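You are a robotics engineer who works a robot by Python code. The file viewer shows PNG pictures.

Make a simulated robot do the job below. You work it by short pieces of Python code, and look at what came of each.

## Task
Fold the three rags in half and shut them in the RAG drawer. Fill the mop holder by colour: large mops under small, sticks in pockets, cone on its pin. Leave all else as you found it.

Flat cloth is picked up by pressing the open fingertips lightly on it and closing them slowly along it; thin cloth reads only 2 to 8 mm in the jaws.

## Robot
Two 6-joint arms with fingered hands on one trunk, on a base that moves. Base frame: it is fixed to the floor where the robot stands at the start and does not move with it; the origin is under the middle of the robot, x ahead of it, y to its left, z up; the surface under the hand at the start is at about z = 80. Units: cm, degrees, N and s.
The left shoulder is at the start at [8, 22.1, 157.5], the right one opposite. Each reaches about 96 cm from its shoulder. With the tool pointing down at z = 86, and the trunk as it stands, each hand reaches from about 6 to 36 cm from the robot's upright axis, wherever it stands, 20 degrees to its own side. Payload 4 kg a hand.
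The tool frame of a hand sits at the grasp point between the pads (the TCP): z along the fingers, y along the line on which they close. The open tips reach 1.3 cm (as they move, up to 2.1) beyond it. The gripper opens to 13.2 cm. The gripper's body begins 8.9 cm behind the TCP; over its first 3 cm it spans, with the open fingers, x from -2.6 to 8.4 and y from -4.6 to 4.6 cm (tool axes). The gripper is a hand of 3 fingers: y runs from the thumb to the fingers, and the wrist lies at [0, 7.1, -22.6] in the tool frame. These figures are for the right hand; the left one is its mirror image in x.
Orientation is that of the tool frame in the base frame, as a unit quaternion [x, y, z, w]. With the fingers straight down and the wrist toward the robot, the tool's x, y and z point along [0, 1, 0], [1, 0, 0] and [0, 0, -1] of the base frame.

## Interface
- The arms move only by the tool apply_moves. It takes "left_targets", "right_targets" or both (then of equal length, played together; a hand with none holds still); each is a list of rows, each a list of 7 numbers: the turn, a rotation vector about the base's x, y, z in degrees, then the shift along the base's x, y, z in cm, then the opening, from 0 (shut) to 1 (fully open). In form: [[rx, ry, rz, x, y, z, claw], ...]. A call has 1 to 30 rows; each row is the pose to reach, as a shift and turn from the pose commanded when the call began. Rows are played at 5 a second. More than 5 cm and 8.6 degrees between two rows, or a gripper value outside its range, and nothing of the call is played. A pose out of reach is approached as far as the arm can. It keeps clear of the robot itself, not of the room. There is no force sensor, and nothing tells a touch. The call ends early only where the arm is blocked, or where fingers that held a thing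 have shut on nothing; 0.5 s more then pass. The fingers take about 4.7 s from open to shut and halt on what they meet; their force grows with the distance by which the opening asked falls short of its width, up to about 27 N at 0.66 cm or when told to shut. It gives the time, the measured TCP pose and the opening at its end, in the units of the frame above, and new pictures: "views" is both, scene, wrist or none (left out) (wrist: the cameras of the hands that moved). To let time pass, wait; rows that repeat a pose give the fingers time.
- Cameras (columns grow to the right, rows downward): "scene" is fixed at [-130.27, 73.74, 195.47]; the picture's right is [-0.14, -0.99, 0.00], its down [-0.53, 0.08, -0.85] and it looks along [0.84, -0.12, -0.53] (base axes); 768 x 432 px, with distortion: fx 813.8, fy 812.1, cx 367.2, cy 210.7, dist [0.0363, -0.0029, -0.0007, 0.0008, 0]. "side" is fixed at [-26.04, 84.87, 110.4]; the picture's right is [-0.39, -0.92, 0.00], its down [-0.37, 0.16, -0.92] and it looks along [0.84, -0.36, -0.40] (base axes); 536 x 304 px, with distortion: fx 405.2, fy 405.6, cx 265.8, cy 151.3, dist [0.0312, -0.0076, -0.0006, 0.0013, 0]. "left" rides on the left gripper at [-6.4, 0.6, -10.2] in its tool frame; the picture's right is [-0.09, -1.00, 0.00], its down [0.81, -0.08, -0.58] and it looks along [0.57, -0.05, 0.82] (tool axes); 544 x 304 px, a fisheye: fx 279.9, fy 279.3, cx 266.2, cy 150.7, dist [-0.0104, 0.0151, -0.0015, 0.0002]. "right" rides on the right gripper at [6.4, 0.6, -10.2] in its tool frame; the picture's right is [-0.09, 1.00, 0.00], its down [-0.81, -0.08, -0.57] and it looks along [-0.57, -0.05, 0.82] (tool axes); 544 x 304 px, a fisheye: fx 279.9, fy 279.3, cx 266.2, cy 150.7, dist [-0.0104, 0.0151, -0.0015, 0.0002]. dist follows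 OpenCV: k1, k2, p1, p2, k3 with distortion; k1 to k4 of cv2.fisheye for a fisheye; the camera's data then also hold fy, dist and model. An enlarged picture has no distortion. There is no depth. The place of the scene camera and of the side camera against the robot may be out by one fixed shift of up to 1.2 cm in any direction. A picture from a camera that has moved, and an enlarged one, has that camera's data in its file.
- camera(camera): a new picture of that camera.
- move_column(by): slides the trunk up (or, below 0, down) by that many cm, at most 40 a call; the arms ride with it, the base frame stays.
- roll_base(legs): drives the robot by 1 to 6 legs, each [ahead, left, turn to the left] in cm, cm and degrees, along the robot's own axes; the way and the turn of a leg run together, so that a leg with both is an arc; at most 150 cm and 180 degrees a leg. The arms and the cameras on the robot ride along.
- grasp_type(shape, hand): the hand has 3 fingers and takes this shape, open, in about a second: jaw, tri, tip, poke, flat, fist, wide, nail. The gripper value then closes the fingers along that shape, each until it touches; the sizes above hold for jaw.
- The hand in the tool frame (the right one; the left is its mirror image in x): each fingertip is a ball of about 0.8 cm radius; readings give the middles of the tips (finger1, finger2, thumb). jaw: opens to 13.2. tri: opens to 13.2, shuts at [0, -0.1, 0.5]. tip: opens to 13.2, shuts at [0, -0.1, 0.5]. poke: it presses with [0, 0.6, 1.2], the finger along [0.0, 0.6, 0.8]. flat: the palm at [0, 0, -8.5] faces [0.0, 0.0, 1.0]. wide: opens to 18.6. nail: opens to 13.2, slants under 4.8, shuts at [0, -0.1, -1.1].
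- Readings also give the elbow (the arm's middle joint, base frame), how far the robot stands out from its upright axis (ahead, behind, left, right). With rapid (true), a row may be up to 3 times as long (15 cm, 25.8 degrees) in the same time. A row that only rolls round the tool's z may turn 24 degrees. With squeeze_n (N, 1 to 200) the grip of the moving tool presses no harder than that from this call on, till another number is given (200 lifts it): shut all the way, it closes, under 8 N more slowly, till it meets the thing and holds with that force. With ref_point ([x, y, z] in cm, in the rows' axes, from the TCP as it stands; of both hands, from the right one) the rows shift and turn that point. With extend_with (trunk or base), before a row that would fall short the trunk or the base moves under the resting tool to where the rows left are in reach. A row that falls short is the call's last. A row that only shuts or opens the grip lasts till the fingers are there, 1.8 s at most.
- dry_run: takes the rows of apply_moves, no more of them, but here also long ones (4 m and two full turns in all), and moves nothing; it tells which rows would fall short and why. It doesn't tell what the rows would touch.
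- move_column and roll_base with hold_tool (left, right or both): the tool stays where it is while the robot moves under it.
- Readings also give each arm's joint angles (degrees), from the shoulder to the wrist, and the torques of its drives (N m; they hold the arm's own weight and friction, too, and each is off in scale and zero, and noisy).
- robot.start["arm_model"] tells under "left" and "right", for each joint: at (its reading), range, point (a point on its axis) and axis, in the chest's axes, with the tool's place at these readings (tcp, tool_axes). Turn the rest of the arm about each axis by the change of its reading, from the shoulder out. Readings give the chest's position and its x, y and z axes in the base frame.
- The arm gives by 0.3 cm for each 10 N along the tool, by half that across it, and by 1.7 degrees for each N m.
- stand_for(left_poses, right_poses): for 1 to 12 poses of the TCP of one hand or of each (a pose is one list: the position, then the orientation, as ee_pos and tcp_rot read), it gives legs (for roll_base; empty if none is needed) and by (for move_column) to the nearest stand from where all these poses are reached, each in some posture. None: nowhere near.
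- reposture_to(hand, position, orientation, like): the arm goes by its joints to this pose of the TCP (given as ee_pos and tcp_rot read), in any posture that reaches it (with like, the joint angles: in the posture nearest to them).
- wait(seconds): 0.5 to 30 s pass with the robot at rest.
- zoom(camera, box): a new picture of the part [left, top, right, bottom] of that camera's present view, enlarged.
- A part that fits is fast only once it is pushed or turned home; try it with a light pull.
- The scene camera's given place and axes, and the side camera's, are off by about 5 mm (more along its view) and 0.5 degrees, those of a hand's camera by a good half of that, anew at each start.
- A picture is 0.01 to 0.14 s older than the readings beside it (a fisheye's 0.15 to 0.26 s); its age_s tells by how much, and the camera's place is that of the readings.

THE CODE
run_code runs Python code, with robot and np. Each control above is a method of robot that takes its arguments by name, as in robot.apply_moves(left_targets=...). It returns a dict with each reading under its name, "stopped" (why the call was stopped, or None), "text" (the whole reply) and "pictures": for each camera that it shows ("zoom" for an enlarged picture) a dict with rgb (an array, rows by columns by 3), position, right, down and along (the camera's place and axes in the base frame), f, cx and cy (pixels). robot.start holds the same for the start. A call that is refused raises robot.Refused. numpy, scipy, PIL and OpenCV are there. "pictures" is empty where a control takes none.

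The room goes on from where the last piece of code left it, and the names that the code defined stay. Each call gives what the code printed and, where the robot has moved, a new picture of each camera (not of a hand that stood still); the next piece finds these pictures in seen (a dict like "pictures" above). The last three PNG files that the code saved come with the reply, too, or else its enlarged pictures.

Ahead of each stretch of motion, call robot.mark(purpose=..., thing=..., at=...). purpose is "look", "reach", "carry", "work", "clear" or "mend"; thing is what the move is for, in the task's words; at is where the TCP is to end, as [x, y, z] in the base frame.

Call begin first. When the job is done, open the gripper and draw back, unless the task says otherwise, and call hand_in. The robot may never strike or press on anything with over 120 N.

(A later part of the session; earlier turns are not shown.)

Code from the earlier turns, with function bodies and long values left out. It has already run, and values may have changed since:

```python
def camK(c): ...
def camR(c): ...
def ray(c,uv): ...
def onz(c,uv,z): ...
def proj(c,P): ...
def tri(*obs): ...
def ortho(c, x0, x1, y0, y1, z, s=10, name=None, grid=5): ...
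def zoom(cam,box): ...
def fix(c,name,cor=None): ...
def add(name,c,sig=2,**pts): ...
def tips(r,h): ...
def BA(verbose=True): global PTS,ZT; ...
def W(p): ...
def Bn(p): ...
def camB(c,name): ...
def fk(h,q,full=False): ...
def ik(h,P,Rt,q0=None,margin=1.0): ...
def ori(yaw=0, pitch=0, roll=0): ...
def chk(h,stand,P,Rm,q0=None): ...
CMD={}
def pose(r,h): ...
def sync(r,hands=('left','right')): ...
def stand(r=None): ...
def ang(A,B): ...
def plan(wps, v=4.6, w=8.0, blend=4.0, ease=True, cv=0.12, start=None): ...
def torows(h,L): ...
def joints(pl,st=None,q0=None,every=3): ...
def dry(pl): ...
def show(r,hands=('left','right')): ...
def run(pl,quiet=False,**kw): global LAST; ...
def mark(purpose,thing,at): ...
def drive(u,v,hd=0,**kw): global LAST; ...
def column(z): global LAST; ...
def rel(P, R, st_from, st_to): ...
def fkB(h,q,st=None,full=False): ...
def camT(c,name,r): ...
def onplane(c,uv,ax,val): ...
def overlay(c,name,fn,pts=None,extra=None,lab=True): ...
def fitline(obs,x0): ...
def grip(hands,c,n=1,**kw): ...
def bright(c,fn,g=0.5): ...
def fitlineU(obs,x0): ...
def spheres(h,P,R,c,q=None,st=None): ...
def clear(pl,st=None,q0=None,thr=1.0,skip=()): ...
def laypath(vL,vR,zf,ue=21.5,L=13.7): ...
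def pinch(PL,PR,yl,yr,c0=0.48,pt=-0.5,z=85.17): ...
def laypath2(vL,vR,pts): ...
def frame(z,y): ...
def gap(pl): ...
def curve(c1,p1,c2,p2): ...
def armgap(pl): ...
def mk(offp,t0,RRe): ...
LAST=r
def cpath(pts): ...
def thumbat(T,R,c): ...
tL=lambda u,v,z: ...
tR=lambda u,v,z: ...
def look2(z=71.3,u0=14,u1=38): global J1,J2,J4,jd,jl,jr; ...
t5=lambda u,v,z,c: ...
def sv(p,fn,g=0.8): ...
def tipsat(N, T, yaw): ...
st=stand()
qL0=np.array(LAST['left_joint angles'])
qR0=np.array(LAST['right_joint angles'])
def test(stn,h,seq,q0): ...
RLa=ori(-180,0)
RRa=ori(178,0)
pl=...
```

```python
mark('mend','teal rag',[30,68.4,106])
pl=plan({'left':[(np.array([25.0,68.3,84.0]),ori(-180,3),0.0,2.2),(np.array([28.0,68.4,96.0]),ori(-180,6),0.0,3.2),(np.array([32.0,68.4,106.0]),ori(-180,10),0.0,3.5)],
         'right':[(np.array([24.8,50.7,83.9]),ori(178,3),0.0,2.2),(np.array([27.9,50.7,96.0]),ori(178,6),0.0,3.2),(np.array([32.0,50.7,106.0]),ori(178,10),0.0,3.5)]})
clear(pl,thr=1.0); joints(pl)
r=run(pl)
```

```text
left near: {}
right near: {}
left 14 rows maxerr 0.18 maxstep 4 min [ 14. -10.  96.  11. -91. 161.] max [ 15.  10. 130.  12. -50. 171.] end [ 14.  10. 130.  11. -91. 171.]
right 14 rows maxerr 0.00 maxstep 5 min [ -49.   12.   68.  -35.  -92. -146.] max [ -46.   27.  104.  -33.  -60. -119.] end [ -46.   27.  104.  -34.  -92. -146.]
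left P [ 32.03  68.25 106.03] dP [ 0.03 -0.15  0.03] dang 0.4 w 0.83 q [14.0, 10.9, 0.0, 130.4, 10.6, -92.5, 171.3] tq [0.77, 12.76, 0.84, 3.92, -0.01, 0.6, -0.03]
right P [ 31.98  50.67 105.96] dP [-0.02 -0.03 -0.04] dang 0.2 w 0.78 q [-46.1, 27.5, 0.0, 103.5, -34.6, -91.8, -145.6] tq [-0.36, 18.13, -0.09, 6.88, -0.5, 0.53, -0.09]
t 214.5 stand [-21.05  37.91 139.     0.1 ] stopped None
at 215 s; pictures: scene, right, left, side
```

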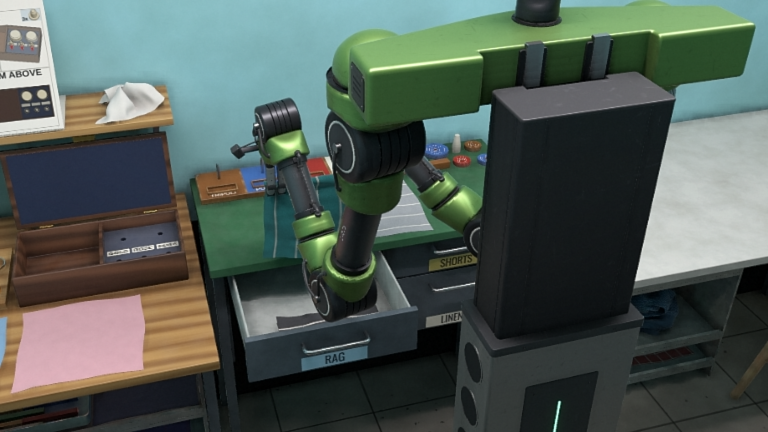

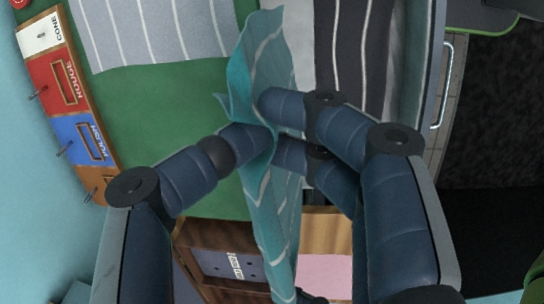

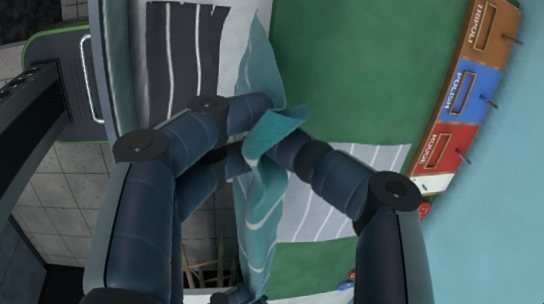

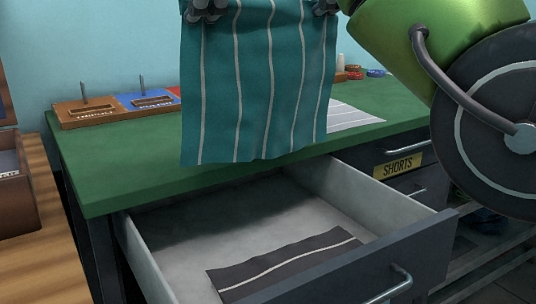

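```python
sd_=camB(seen['side'],'side'); lc=camB(seen['left'],'left'); rc=camB(seen['right'],'right')
print('hem L',tri((sd_,(181,166)),(lc,(256,14))),'hem R',tri((sd_,(327,141)),(rc,(283,6))))
M1=zoom('left',[405,0,535,200]); sv(M1,'a.png',0.8)
M2=zoom('right',[5,0,135,210]); sv(M2,'b.png',0.8)
M3=zoom('left',[120,0,270,150]); sv(M3,'c.png',0.7)
```

```text
hem L (array([33.92, 70.98, 87.05]), [0.17, 0.17]) hem R (array([33.13, 47.39, 85.69]), [0.25, 0.25])
at 215 s; pictures: a.png, b.png, c.png
```

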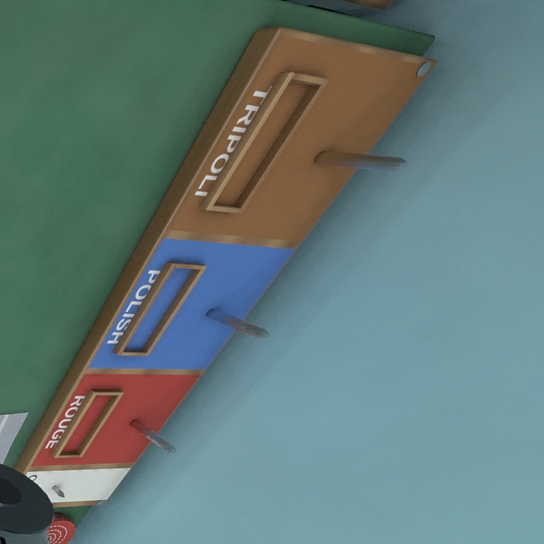

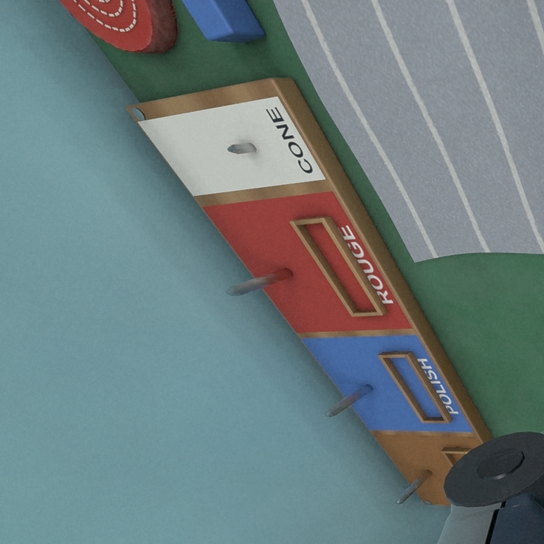

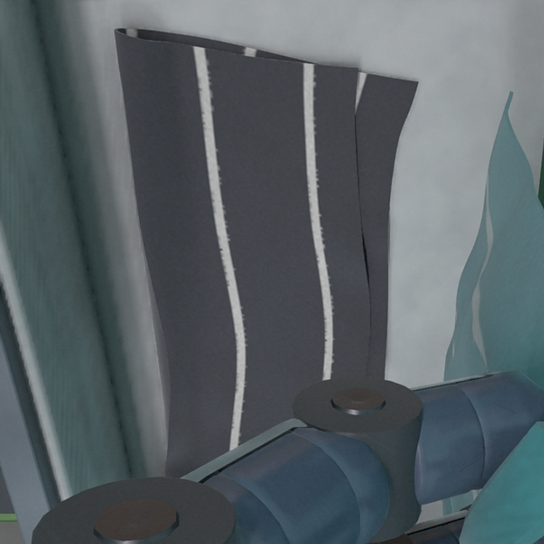

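```python
mark('mend','teal rag',[61.5,77,106])
pl=plan({'left':[(np.array([50.5,77.0,106.3]),ori(-180,18),0.0,3.0)],'right':[(np.array([50.5,59.3,107.0]),ori(178,18),0.0,3.0)]})
clear(pl,thr=1.0); joints(pl); print([j['range'] for j in robot.start['arm_model']['left']['joints']] if 'joints' in robot.start['arm_model']['left'] else robot.start['arm_model']['left'].keys())
r=run(pl)
r=drive(-11.0,38.0)
print(stand(),{h:np.round(CMD[h][0],2) for h in CMD})
```

```text
left near: {}
right near: {}
left 9 rows maxerr 0.00 maxstep 5 min [ 14.  12.  94.  11. -90. 164.] max [ 19.  31. 128.  17. -70. 171.] end [ 19.  31.  94.  17. -70. 164.]
right 9 rows maxerr 0.00 maxstep 8 min [ -45.   29.   53.  -40.  -90. -145.] max [ -41.   54.  101.  -34.  -64. -133.] end [ -41.   54.   53.  -40.  -64. -133.]
dict_keys(['at', 'range', 'point', 'axis', 'slides', 'tcp', 'tool_axes'])
left P [ 50.52  76.8  106.3 ] dP [ 0.02 -0.2  -0.  ] dang 0.3 w 0.83 q [19.0, 31.0, 0.0, 95.1, 17.1, -70.4, 163.7] tq [0.93, 19.38, 0.81, 5.04, 0.06, 0.86, 0.02]
right P [ 50.56  59.25 107.01] dP [ 0.06 -0.05  0.01] dang 0.2 w 0.78 q [-41.5, 53.6, 0.0, 53.9, -40.0, -64.4, -133.0] tq [-0.05, 24.84, 0.06, 7.99, -0.62, 0.51, -0.02]
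t 217.3 stand [-21.05  37.91 139.     0.1 ] stopped None
left P [ 60.6   76.72 106.32] dP [0. 0. 0.] dang 0.0 w 0.83 q [19.0, 30.9, 0.0, 95.1, 17.2, -70.3, 163.7] tq [0.52, 20.51, 0.7, 4.75, 0.07, 0.86, -0.11]
right P [ 60.54  59.13 107.01] dP [0. 0. 0.] dang 0.0 w 0.76 q [-41.5, 53.5, 0.0, 54.1, -40.1, -64.4, -133.0] tq [0.68, 25.65, -0.11, 7.57, -0.63, 0.48, -0.02]
t 219.5 stand [-11.29  37.51 139.    -0.3 ] stopped None
[-11.29  37.51 139.    -0.3 ] {'left': array([ 60.6 ,  76.72, 106.32]), 'right': array([ 60.54,  59.13, 107.01])}
at 220 s; pictures: scene, right, left, side
```

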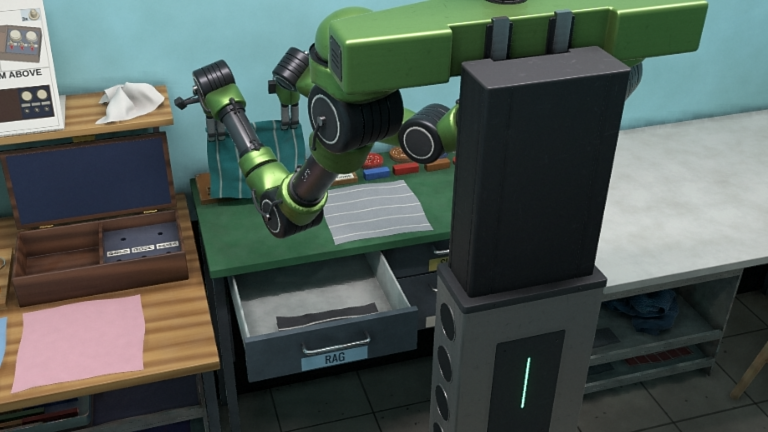

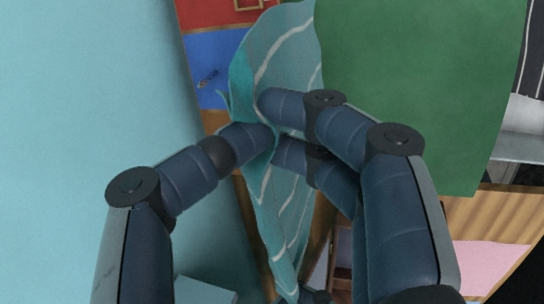

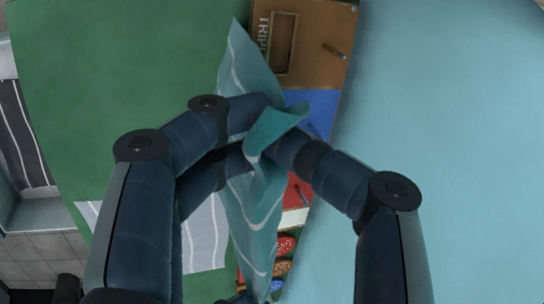

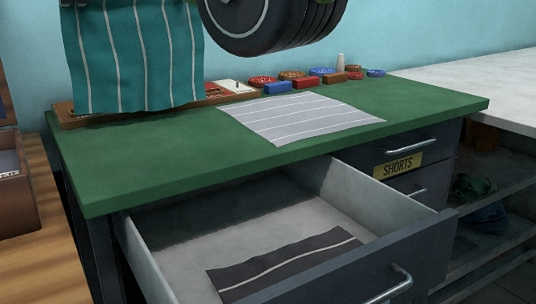

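```python
M4=zoom('left',[250,0,365,100]); sv(M4,'a.png',0.8)
M5=zoom('right',[165,0,275,110]); sv(M5,'b.png',0.8)
M6=zoom('left',[230,165,330,304]); sv(M6,'c.png',0.8)
sd_=camB(seen['side'],'side'); lc=camB(seen['left'],'left'); rc=camB(seen['right'],'right')
print('hem L',tri((sd_,(75,117)),(lc,(234,17))))
```

```text
hem L (array([63.15, 78.99, 86.89]), [0.23, 0.23])
at 222 s; pictures: a.png, b.png, c.png
```

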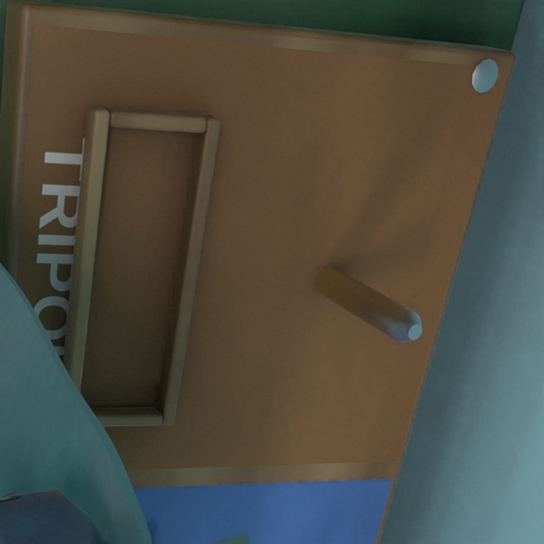

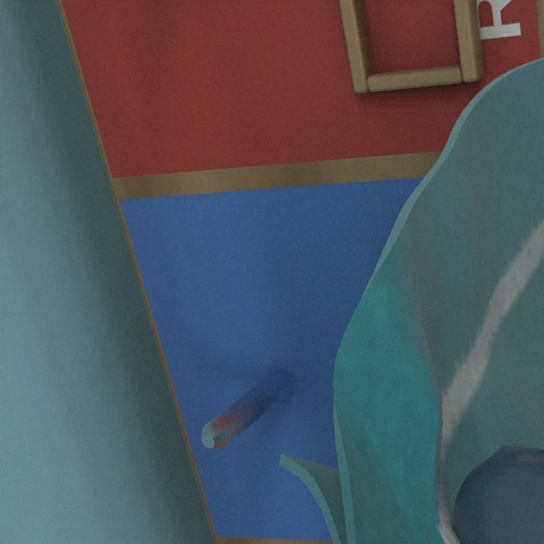

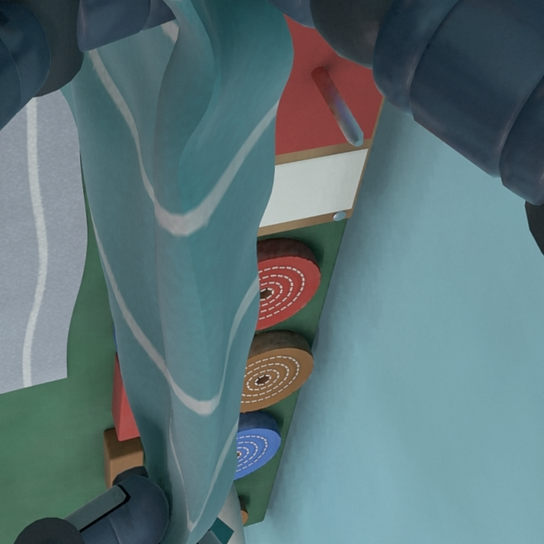

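```python
mark('mend','teal rag',[41.5,77,86.7])
def both(pts,vL,vR,c=0.0,dzR=0.0,yL=-180,yR=178):
    return {'left':[(np.array([u_,vL,z_]),ori(yL,p_),c,s_) for u_,z_,p_,s_ in pts],'right':[(np.array([u_,vR,z_+dzR*min(1,(z_-86)/10)]),ori(yR,p_),c,s_) for u_,z_,p_,s_ in pts]}
pl=plan(both([(59.3,102.3,18,2.0),(54,95.5,20,2.4),(47,89.3,24,2.4),(41.3,86.8,28,1.8)],77.0,59.3,dzR=0.7))
clear(pl,thr=1.0); joints(pl)
r=run(pl)
```

```text
left near: {}
right near: {}
left 15 rows maxerr 0.00 maxstep 4 min [ 19.  -8.  94.  18. -69. 132.] max [ 33.  30. 108.  45. -45. 163.] end [ 33.  -8. 108.  45. -45. 132.]
right 15 rows maxerr 0.00 maxstep 3 min [ -58.   22.   51.  -64.  -63. -131.] max [ -42.   54.   70.  -41.  -60. -104.] end [ -58.   22.   70.  -64.  -63. -104.]
left P [41.41 76.98 86.76] dP [ 0.11 -0.02 -0.04] dang 0.2 w 0.83 q [32.2, -8.8, 0.0, 108.7, 44.3, -44.8, 132.1] tq [1.39, 7.06, 0.59, 5.65, 0.36, 0.67, -0.06]
right P [41.3  59.28 86.82] dP [-0.   -0.02 -0.04] dang 0.2 w 0.76 q [-58.2, 21.7, 0.0, 71.2, -63.5, -62.9, -104.5] tq [-0.3, 16.57, -0.11, 7.84, -0.86, 0.0, -0.04]
t 227.2 stand [-11.29  37.51 139.    -0.3 ] stopped None
at 227 s; pictures: scene, right, left, side
```

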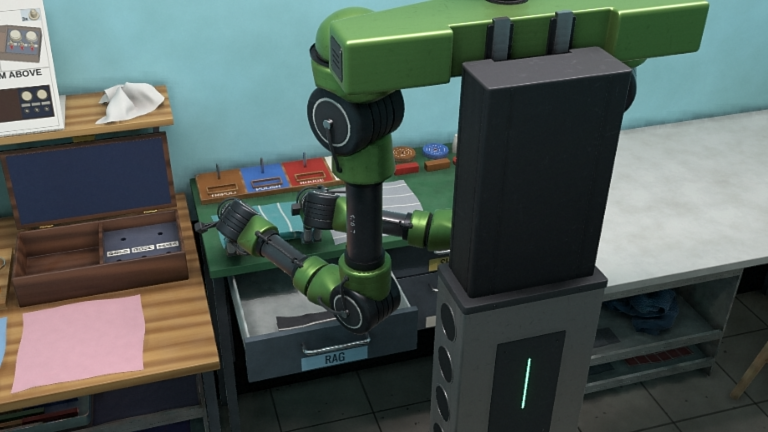

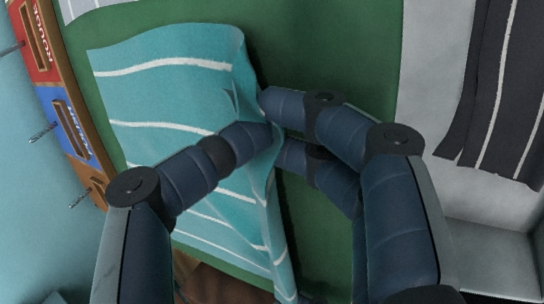

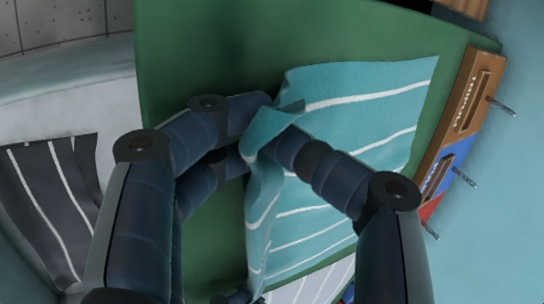

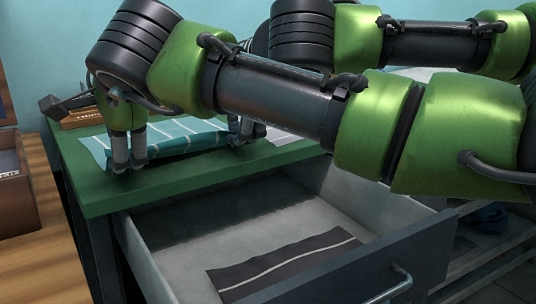

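```python
mark('clear','teal rag',[38.6,77,87.0])
pl=plan(both([(38.6,87.0,10,0.45)],77.0,59.3,c=0.36),cv=0.06)
clear(pl,thr=1.0)
r=run(pl)
look2()
```

```text
left near: {('tip', 'top'): (1.0, 3)}
right near: {('tip', 'top'): (1.0, 3)}
left P [38.67 76.96 87.01] dP [ 0.07 -0.04  0.01] dang 0.2 w 4.74 q [29.4, -3.8, 0.0, 111.5, 24.7, -63.6, 148.6] tq [1.15, 9.09, 0.72, 5.4, 0.4, 0.49, -0.05]
right P [38.6  59.23 86.98] dP [ 0.   -0.07 -0.02] dang 0.3 w 4.65 q [-55.2, 24.6, 0.0, 74.4, -42.7, -71.3, -119.0] tq [-0.26, 17.69, -0.06, 7.85, -0.47, 0.2, -0.04]
t 229.3 stand [-11.29  37.52 139.    -0.3 ] stopped None
at 229 s; pictures: scene, right, left, side, a.png, b.png, c.png
```

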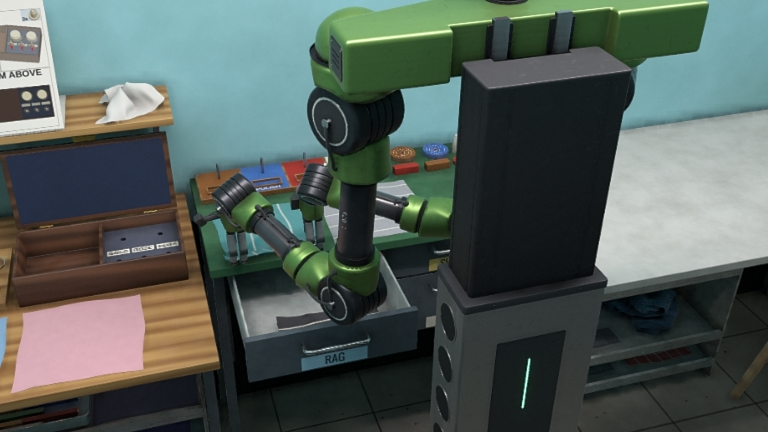

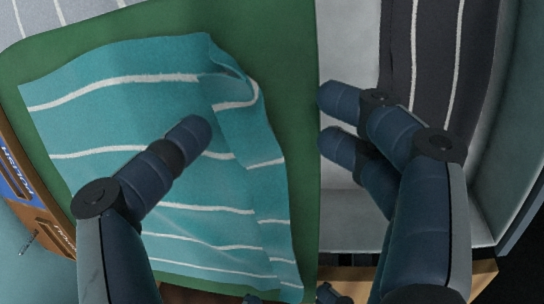

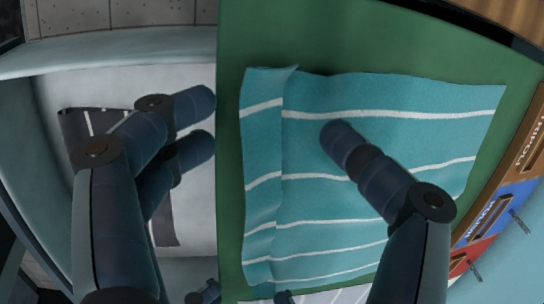

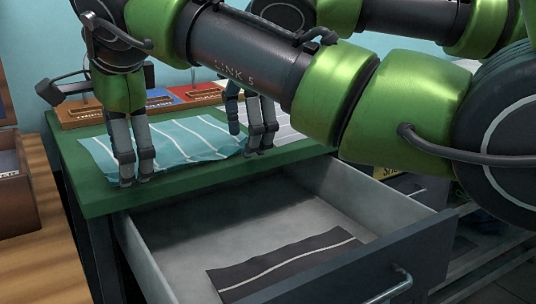

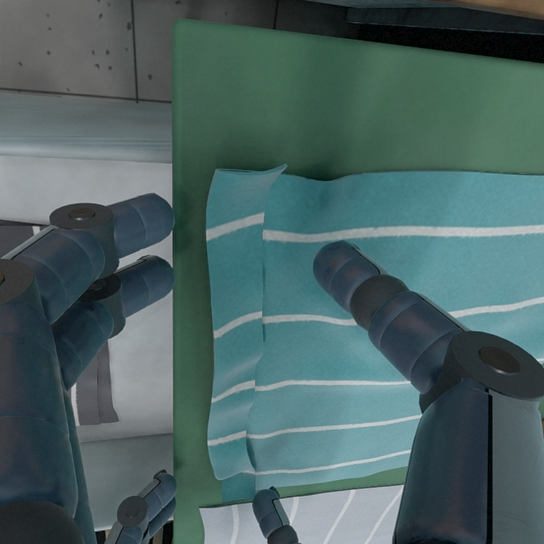

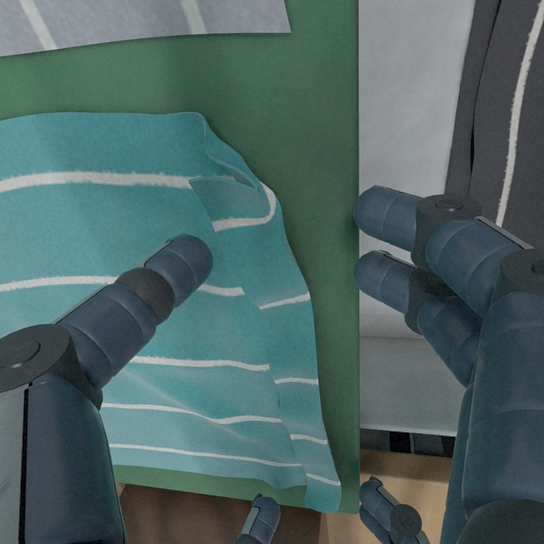

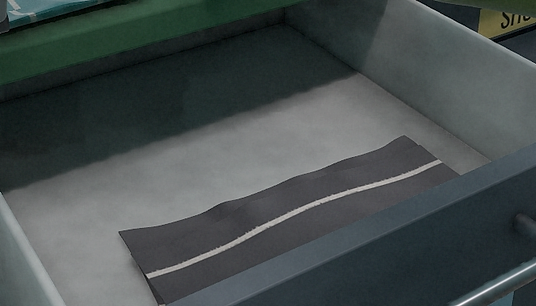

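```python
Z1=zoom('left',[225,40,525,304]); Z2=zoom('right',[10,10,320,304])
c1=camB(Z1,'left'); c2=camB(Z2,'right')
sv(Z1,'a.png'); sv(Z2,'b.png')
lc=camB(seen['left'],'left'); rc=camB(seen['right'],'right')
for nm,uv in [('far L',(506,85)),('crease L',(246,67)),('flap L',(298,64)),('stripe far',(494,112)),('stripe2 far',(475,158)),('crease1',(240,114)),('flap1',(282,101)),('crease2',(246,188)),('flap2',(281,173))]: print(nm,np.round(onz(lc,uv,84.15),2),np.round(onz(lc,uv,85.0),2))
for nm,uv in [('far R',(18,85)),('near R',(208,32)),('stripe far',(26,108)),('stripe2 far',(50,157)),('crease1',(258,95)),('flap1',(214,108)),('crease2',(283,159)),('flap2',(248,168))]: print(nm,np.round(onz(rc,uv,84.15),2),np.round(onz(rc,uv,85.0),2))
```

```text
far L [58.96 80.05 84.15] [57.46 80.27 85.  ]
crease L [37.93 79.07 84.15] [37.81 79.35 85.  ]
flap L [40.52 79.33 84.15] [40.23 79.59 85.  ]
stripe far [58.84 77.44 84.15] [57.35 77.83 85.  ]
stripe2 far [59.47 72.51 84.15] [57.93 73.23 85.  ]
crease1 [37.77 76.46 84.15] [37.67 76.92 85.  ]
flap1 [39.94 77.23 84.15] [39.7  77.64 85.  ]
crease2 [38.36 71.12 84.15] [38.22 71.93 85.  ]
flap2 [40.52 72.27 84.15] [40.23 73.   85.  ]
far R [59.64 55.49 84.15] [58.04 55.33 85.  ]
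near R [41.38 55.18 84.15] [41.02 55.04 85.  ]
stripe far [60.02 57.68 84.15] [58.39 57.37 85.  ]
stripe2 far [60.23 62.95 84.15] [58.59 62.28 85.  ]
crease1 [39.42 58.68 84.15] [39.19 58.3  85.  ]
flap1 [41.94 59.3  84.15] [41.54 58.88 85.  ]
crease2 [38.52 62.7  84.15] [38.35 62.05 85.  ]
flap2 [40.71 63.42 84.15] [40.39 62.71 85.  ]
at 229 s; pictures: a.png, b.png
```

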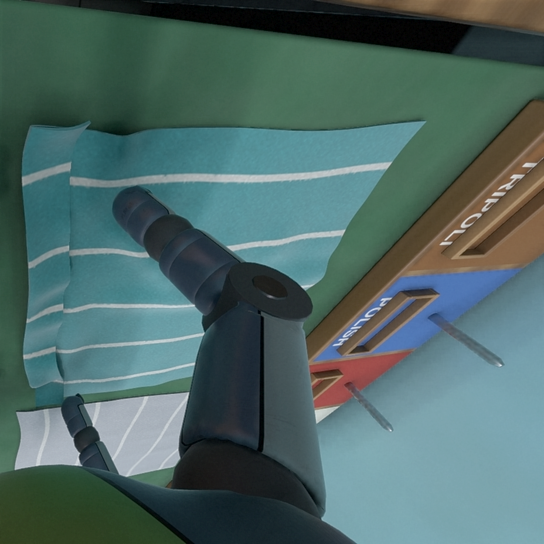

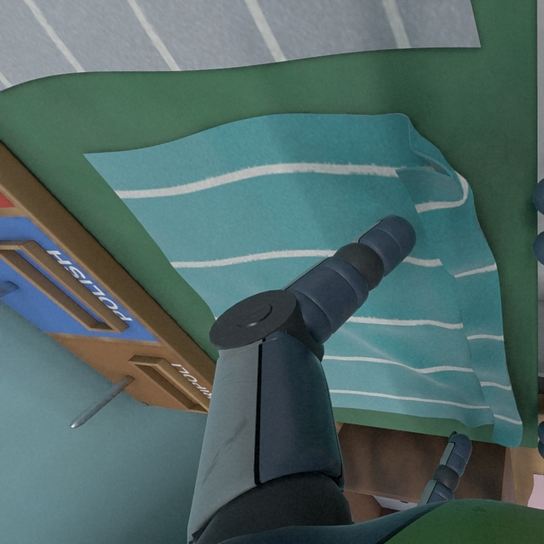

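```python
import dis
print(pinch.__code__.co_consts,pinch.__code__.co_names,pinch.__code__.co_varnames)
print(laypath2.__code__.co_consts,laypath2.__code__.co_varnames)
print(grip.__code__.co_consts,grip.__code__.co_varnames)
print(robot.start['arm_model']['left']['range'])
```

```text
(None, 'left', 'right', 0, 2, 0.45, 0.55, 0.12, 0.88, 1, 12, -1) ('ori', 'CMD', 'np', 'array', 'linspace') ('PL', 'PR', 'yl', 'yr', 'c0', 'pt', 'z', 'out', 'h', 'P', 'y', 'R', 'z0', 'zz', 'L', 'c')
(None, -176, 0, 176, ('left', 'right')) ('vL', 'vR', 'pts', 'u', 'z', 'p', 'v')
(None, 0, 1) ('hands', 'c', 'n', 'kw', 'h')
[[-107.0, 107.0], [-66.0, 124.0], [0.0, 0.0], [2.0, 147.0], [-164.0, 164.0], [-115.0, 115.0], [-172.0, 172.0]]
at 229 s; pictures: none, as the robot has not moved
```

```python
mark('reach','teal rag',[46.9,76.1,85.2])
c0=0.42; pt=-0.7
pl=plan({'left':[(np.array([42.0,76.7,88.6]),ori(-180,5),0.40,2.0),(np.array([46.95,76.1,86.3]),ori(-179,pt),c0,1.6)],
         'right':[(np.array([42.4,58.9,88.6]),ori(179,5),0.40,2.0),(np.array([48.1,58.4,86.3]),ori(181,pt),c0,1.6)]},blend=2.0)
clear(pl,thr=1.0); joints(pl)
r=run(pl)
for h in ('left','right'): print(h,[np.round(Bn(t),2) for t in tips(LAST,h)])
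```

```text
left near: {}
right near: {}
left 8 rows maxerr 0.00 maxstep 3 min [ 21.  -2.  92.  13. -69. 150.] max [ 29.  13. 110.  23. -65. 160.] end [ 21.  13.  92.  13. -68. 160.]
right 8 rows maxerr 0.00 maxstep 5 min [ -54.   27.   47.  -41.  -71. -129.] max [ -44.   42.   72.  -29.  -61. -121.] end [ -44.   42.   47.  -29.  -61. -129.]
left P [46.99 76.06 86.32] dP [ 0.04 -0.04  0.02] dang 0.1 w 5.47 q [20.7, 12.7, 0.0, 93.6, 13.2, -69.0, 159.7] tq [0.61, 15.22, 0.58, 5.28, 0.21, 0.55, -0.04]
right P [48.12 58.4  86.27] dP [ 0.02  0.   -0.03] dang 0.3 w 5.5 q [-44.2, 40.2, 0.0, 49.9, -29.5, -62.2, -129.3] tq [-0.15, 22.64, -0.11, 7.41, -0.39, 0.29, 0.03]
t 231.3 stand [-11.29  37.51 139.    -0.3 ] stopped None
left [array([43.51, 77.24, 85.89]), array([43.5 , 74.77, 85.91]), array([50.53, 76.14, 85.9 ])]
right [array([44.63, 57.14, 85.79]), array([44.53, 59.54, 85.8 ]), array([51.86, 58.45, 85.88])]
at 231 s; pictures: scene, right, left, side
```

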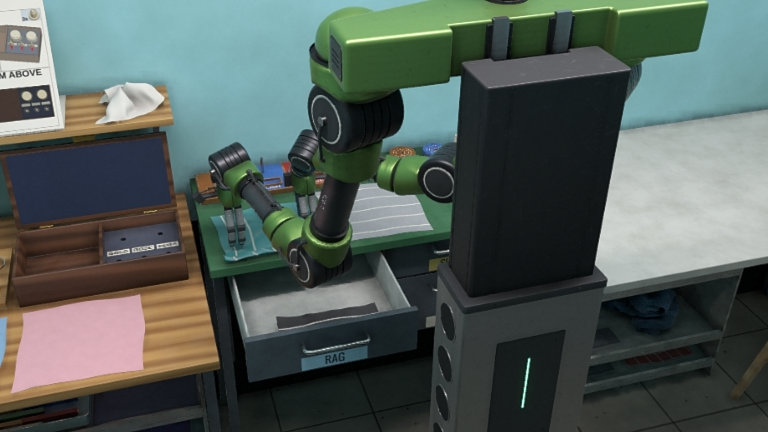

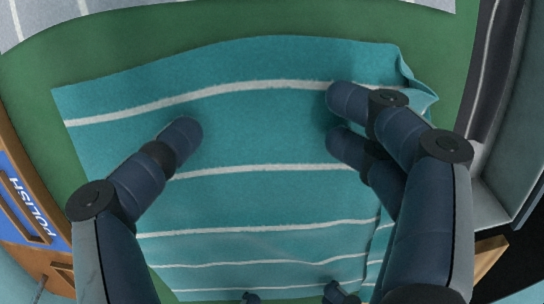

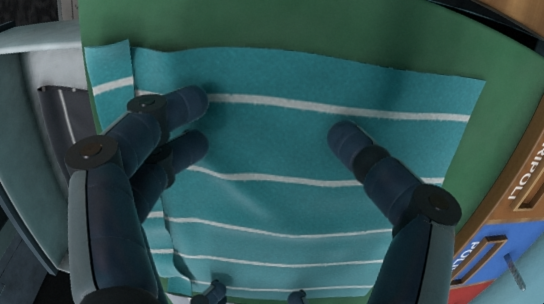

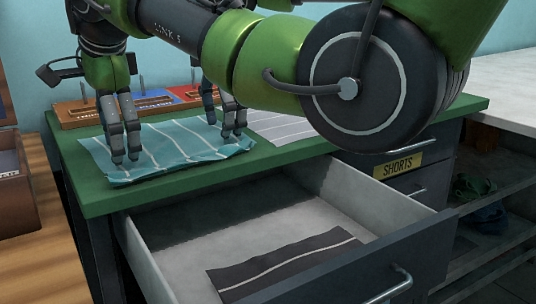

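```python
lc=camB(seen['left'],'left'); rc=camB(seen['right'],'right')
for nm,uv in [('far L',(486,81)),('stripe far',(469,117)),('stripe2 far',(443,180))]: print(nm,np.round(onz(lc,uv,84.15),2))
for nm,uv in [('far R',(51,89)),('stripe far',(65,123))]: print(nm,np.round(onz(rc,uv,84.15),2))
pl=pinch((46.95,76.1),(48.1,58.4),-179,181,c0=0.42,pt=-0.7,z=85.17)
pl['left']=[(np.array([p[0][0],p[0][1],p[0][2]-0.08*min(1,(86.3-p[0][2])/1.1)]),)+tuple(p[1:]) for p in pl['left']]
for p,q in zip(pl['left'],pl['right']): print(np.round(p[0],2),round(p[2],3),np.round(q[0],2))
```

```text
far L [59.2  80.06 84.15]
stripe far [59.04 77.59 84.15]
stripe2 far [59.57 72.64 84.15]
far R [60.01 55.53 84.15]
stripe far [59.98 57.79 84.15]
[46.95 76.1  85.63] 0.42 [48.1  58.4  85.68]
[46.95 76.1  85.23] 0.42 [48.1  58.4  85.31]
[46.95 76.1  85.09] 0.42 [48.1  58.4  85.17]
[46.95 76.1  85.09] 0.382 [48.1  58.4  85.17]
[46.95 76.1  85.09] 0.344 [48.1  58.4  85.17]
[46.95 76.1  85.09] 0.305 [48.1  58.4  85.17]
[46.95 76.1  85.09] 0.267 [48.1  58.4  85.17]
[46.95 76.1  85.09] 0.229 [48.1  58.4  85.17]
[46.95 76.1  85.09] 0.191 [48.1  58.4  85.17]
[46.95 76.1  85.09] 0.153 [48.1  58.4  85.17]
[46.95 76.1  85.09] 0.115 [48.1  58.4  85.17]
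[46.95 76.1  85.09] 0.076 [48.1  58.4  85.17]
[46.95 76.1  85.09] 0.038 [48.1  58.4  85.17]
[46.95 76.1  85.09] 0.0 [48.1  58.4  85.17]
[46.95 76.1  85.09] 0.0 [48.1  58.4  85.17]
at 231 s; pictures: none, as the robot has not moved
```

```python
mark('reach','teal rag',[46.95,76.1,85.1])
r=run(pl)
for h in ('left','right'): print(h,[np.round(Bn(t),2) for t in tips(LAST,h)])
Z1=zoom('left',[120,10,440,300]); Z2=zoom('right',[100,10,420,300]); Z3=zoom('side',[70,95,270,200])
sv(Z1,'a.png'); sv(Z2,'b.png'); sv(Z3,'c.png')
```

```text
left P [46.89 76.07 85.19] dP [-0.06 -0.03  0.1 ] dang 0.1 w 1.01 q [20.8, 12.4, 0.0, 91.8, 13.3, -67.1, 159.2] tq [0.56, 14.11, 0.78, 4.57, 0.29, 0.63, -0.02]
right P [48.06 58.39 85.32] dP [-0.04 -0.01  0.15] dang 0.2 w 1.1 q [-44.2, 40.7, 0.0, 47.3, -29.9, -60.5, -128.3] tq [0.66, 20.86, -0.05, 6.01, -0.44, 0.4, 0.0]
t 238.0 stand [-11.29  37.52 139.01  -0.3 ] stopped None
left [array([46.11, 77.27, 84.96]), array([46.18, 74.88, 84.96]), array([47.49, 76.02, 85.14])]
right [array([47.37, 57.25, 85.15]), array([47.24, 59.57, 85.03]), array([48.58, 58.33, 85.4 ])]
at 238 s; pictures: scene, right, left, side, a.png, b.png, c.png
```

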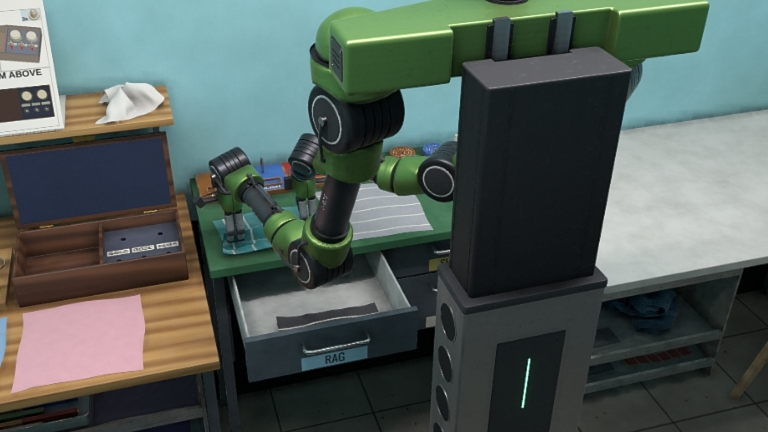

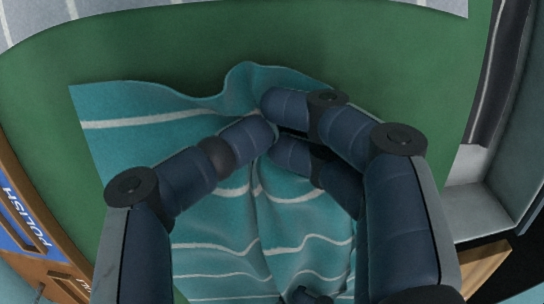

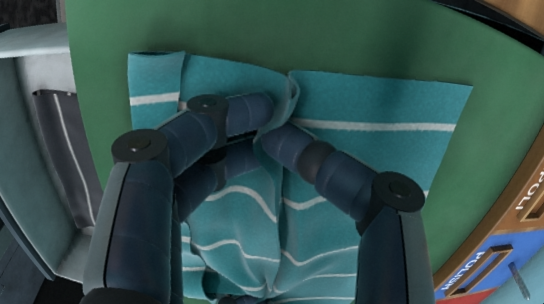

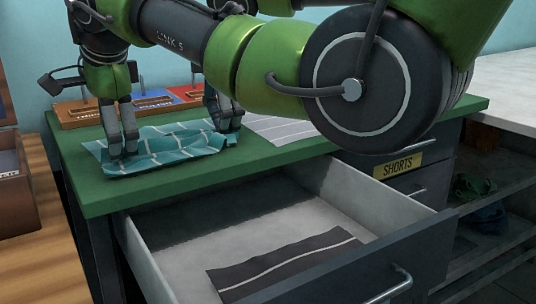

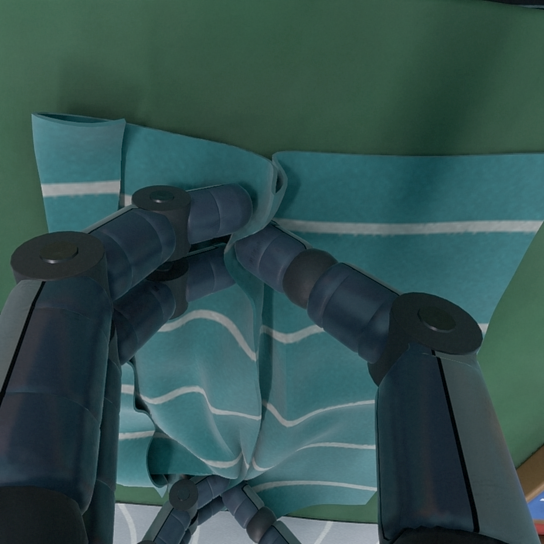

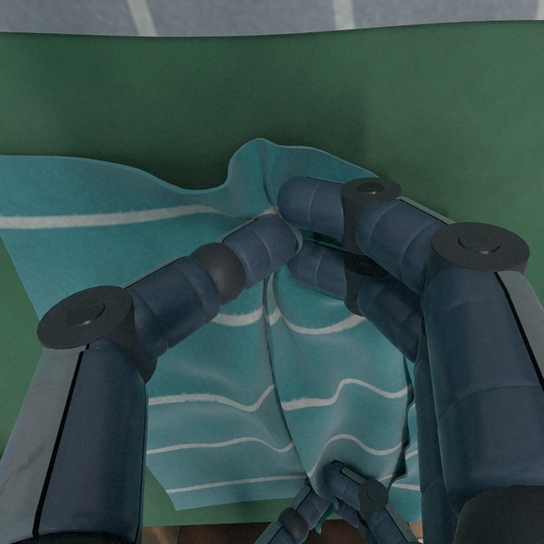

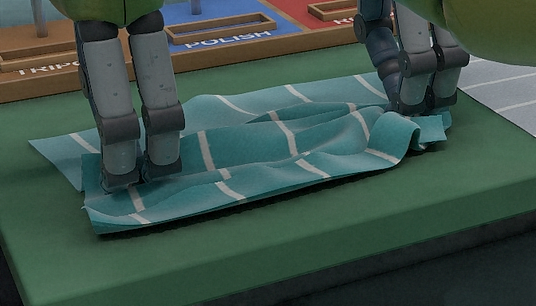

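```python
lc=camB(seen['left'],'left'); rc=camB(seen['right'],'right')
for nm,uv in [('far L',(474,86)),('stripe far',(456,127)),('crease',(129,54)),('crease stripe',(130,101))]: print(nm,np.round(onz(lc,uv,84.15),2),np.round(onz(lc,uv,85),2))
for nm,uv in [('far R',(69,85)),('stripe far',(81,125))]: print(nm,np.round(onz(rc,uv,84.15),2))
mark('mend','teal rag',[46.5,76,89.5])
pl=plan({'left':[(np.array([46.6,75.95,89.5]),ori(-179,pt),0.0,1.1)],'right':[(np.array([47.5,58.5,89.5]),ori(181,pt),0.0,1.1)]})
r=run(pl)
Z1=zoom('left',[120,10,440,300]); Z2=zoom('right',[100,10,420,300]); Z3=zoom('side',[70,85,270,200])
sv(Z1,'a.png'); sv(Z2,'b.png'); sv(Z3,'c.png')
```

```text
far L [57.22 79.82 84.15] [56.4  80.02 85.  ]
stripe far [57.17 77.29 84.15] [56.35 77.68 85.  ]
crease [40.33 79.03 84.15] [40.77 79.29 85.  ]
crease stripe [40.12 76.64 84.15] [40.58 77.08 85.  ]
far R [57.62 55.3  84.15]
stripe far [57.84 57.62 84.15]
left P [46.65 75.96 89.43] dP [ 0.05  0.01 -0.07] dang 0.1 w 0.85 q [20.8, 13.1, 0.0, 98.2, 12.8, -73.9, 160.9] tq [0.72, 15.19, 0.62, 5.71, 0.07, 0.41, 0.04]
right P [47.45 58.43 89.46] dP [-0.05 -0.07 -0.04] dang 0.2 w 1.03 q [-44.6, 38.8, 0.0, 57.7, -28.2, -68.1, -132.4] tq [-0.22, 21.78, -0.08, 7.76, -0.29, 0.19, -0.08]
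t 239.6 stand [-11.29  37.51 139.    -0.3 ] stopped None
at 240 s; pictures: scene, right, left, side, a.png, b.png, c.png
```

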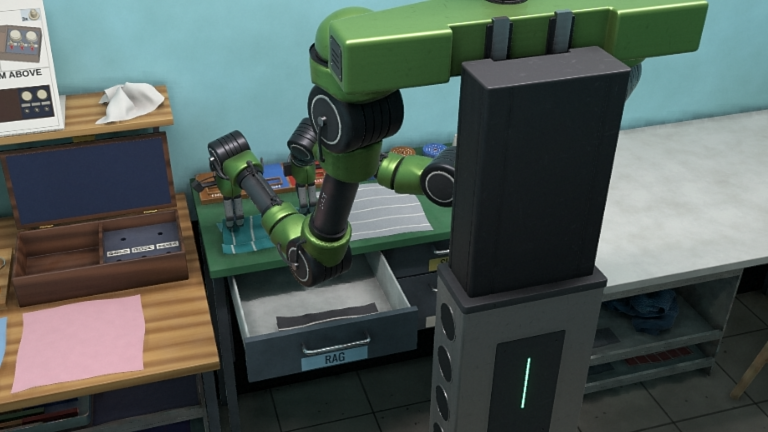

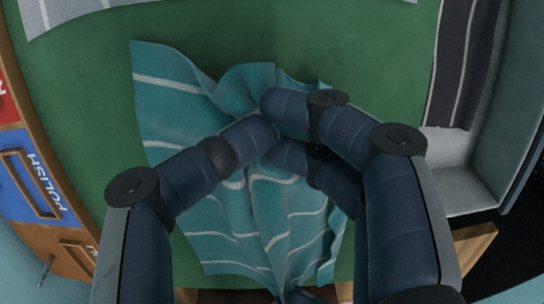

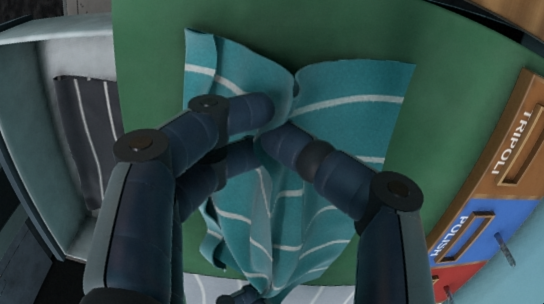

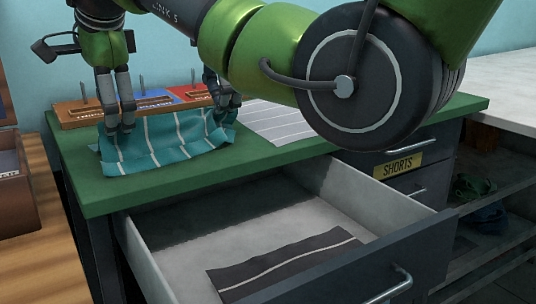

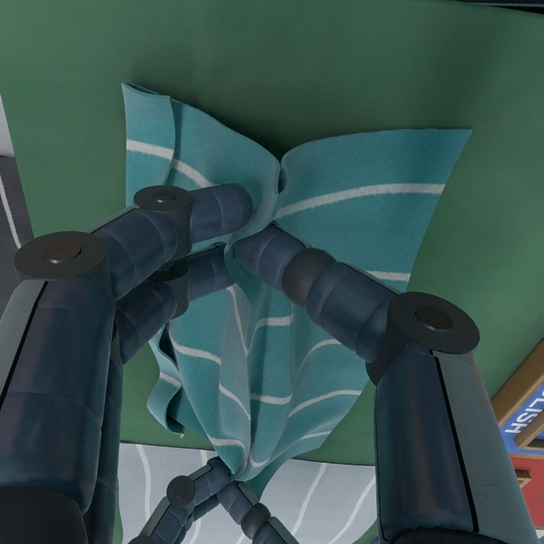

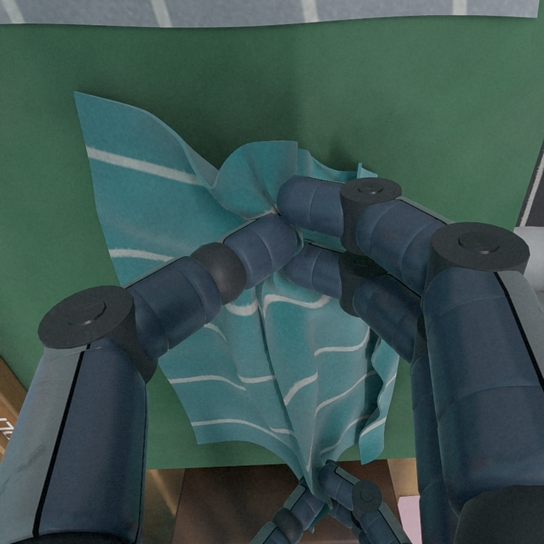

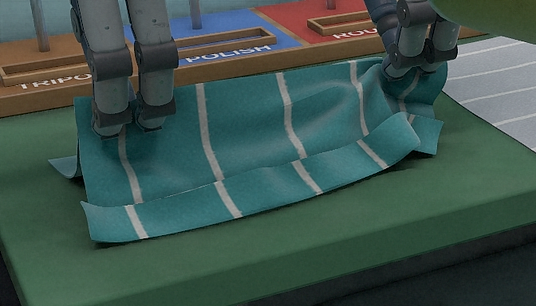

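```python
mark('carry','teal rag',[31,68.3,98])
pl=plan({'left':[(np.array([45.0,75.3,98.0]),ori(-179,0),0.0,2.2),(np.array([38.0,71.5,100.0]),ori(-180,0),0.0,2.2),(np.array([31.0,68.3,98.0]),ori(-180,0),0.0,2.2)],
         'right':[(np.array([45.5,57.9,98.0]),ori(181,0),0.0,2.2),(np.array([38.2,54.1,100.0]),ori(180,0),0.0,2.2),(np.array([31.0,50.9,98.0]),ori(180,0),0.0,2.2)]})
clear(pl,thr=1.0); joints(pl)
r=run(pl)
Z3=zoom('side',[160,30,380,190]); sv(Z3,'c.png')
```

```text
left near: {}
right near: {}
left 14 rows maxerr 0.00 maxstep 4 min [ 18.  -6.  99.  11. -93. 161.] max [ 21.  14. 136.  13. -75. 166.] end [ 18.  -6. 136.  11. -92. 166.]
right 14 rows maxerr 0.00 maxstep 5 min [ -53.   17.   58.  -31.  -97. -140.] max [ -45.   40.  108.  -27.  -69. -133.] end [ -53.   17.  108.  -31.  -97. -139.]
left P [31.08 68.31 97.98] dP [ 0.08  0.01 -0.02] dang 0.3 w 0.85 q [17.7, -6.1, 0.0, 136.7, 11.0, -92.0, 166.7] tq [1.16, 6.61, 0.56, 4.74, 0.18, 0.41, -0.05]
right P [31.   50.88 97.99] dP [-0.   -0.02 -0.01] dang 0.0 w 1.01 q [-52.9, 16.2, 0.0, 108.9, -31.0, -96.8, -139.0] tq [-0.16, 14.29, 0.03, 7.12, -0.31, 0.24, -0.04]
t 243.3 stand [-11.29  37.52 139.    -0.3 ] stopped None
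at 243 s; pictures: scene, right, left, side, c.png
```

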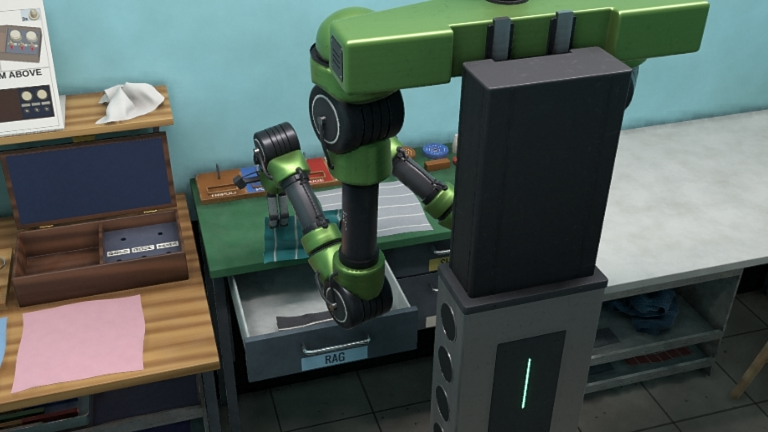

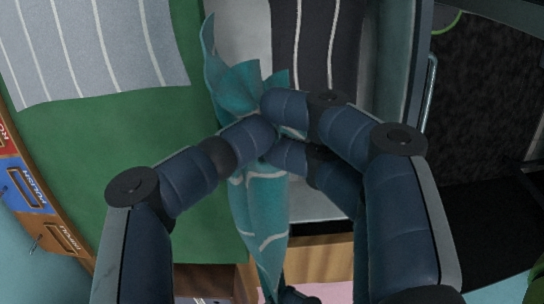

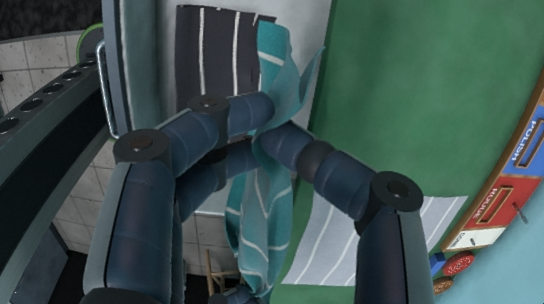

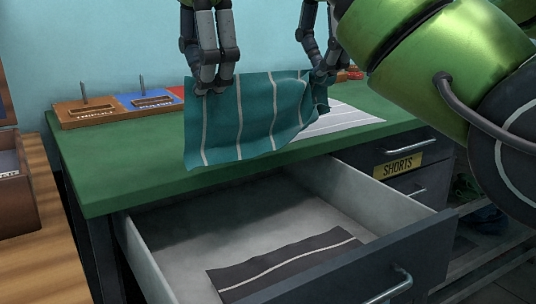

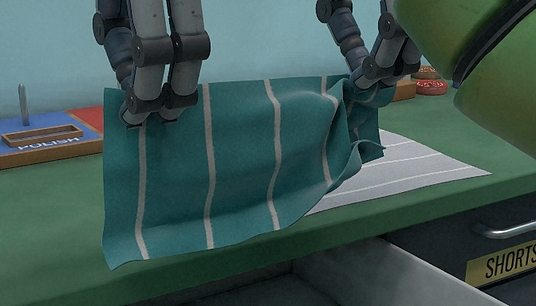

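```python
Z1=zoom('side',[280,50,350,145]); Z2=zoom('right',[180,0,340,160]); Z3=zoom('left',[205,170,315,304])
sv(Z1,'a.png',0.55); sv(Z2,'b.png',0.6); sv(Z3,'c.png',0.6)
```

```text
at 244 s; pictures: a.png, b.png, c.png
```

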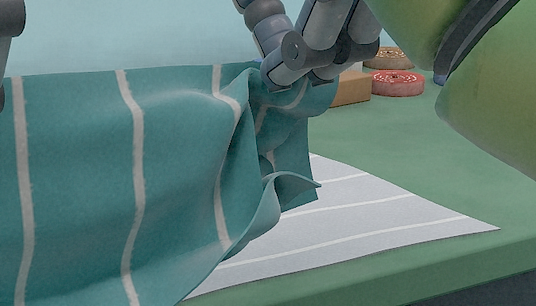

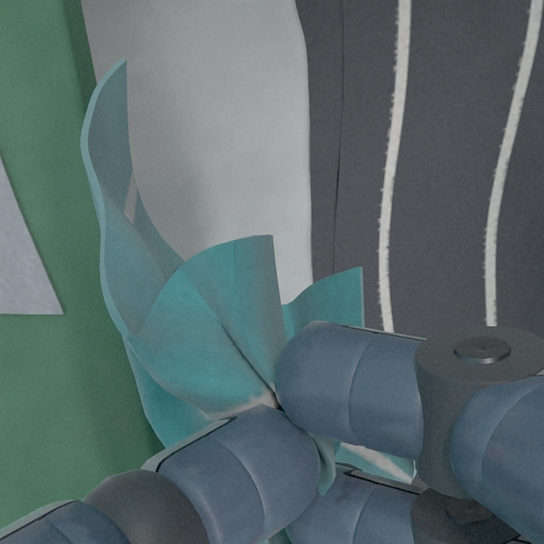

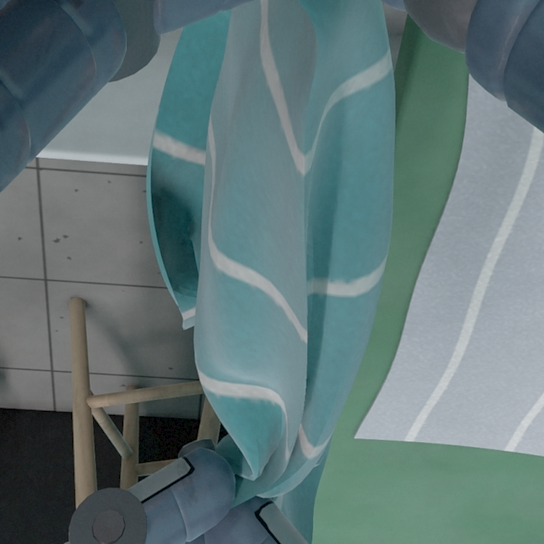

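```python
c1=camB(Z1,'side'); c2=camB(Z2,'right'); c3=camB(Z3,'left')
print('near R corner',tri((c1,(320,185)),(c2,(363,266))))
print('far R corner',tri((c1,(317,199)),(c2,(126,60))))
print('crest end',tri((c1,(338,78)),(c2,(272,236))))
sd_=camB(seen['side'],'side'); lc=camB(seen['left'],'left'); rc=camB(seen['right'],'right')
print('near L',tri((sd_,(187,170)),(lc,(258,19))), 'far L',tri((sd_,(184,160)),(lc,(325,45))))
Z4=zoom('side',[295,85,340,125]); Z5=zoom('right',[215,150,305,304]); Z6=zoom('scene',[250,190,350,275])
sv(Z4,'a.png',0.5); sv(Z5,'b.png',0.6); sv(Z6,'c.png',0.6)
```

```text
near R corner (array([29.55, 49.91, 92.55]), [0.03, 0.03])
far R corner (array([33.72, 46.35, 90.15]), [0.06, 0.06])
crest end (array([30.98, 47.97, 96.77]), [0.02, 0.02])
near L (array([30.06, 71.78, 88.25]), [0.02, 0.02]) far L (array([35.33, 70.16, 87.12]), [0.0, 0.0])
at 244 s; pictures: a.png, b.png, c.png
```

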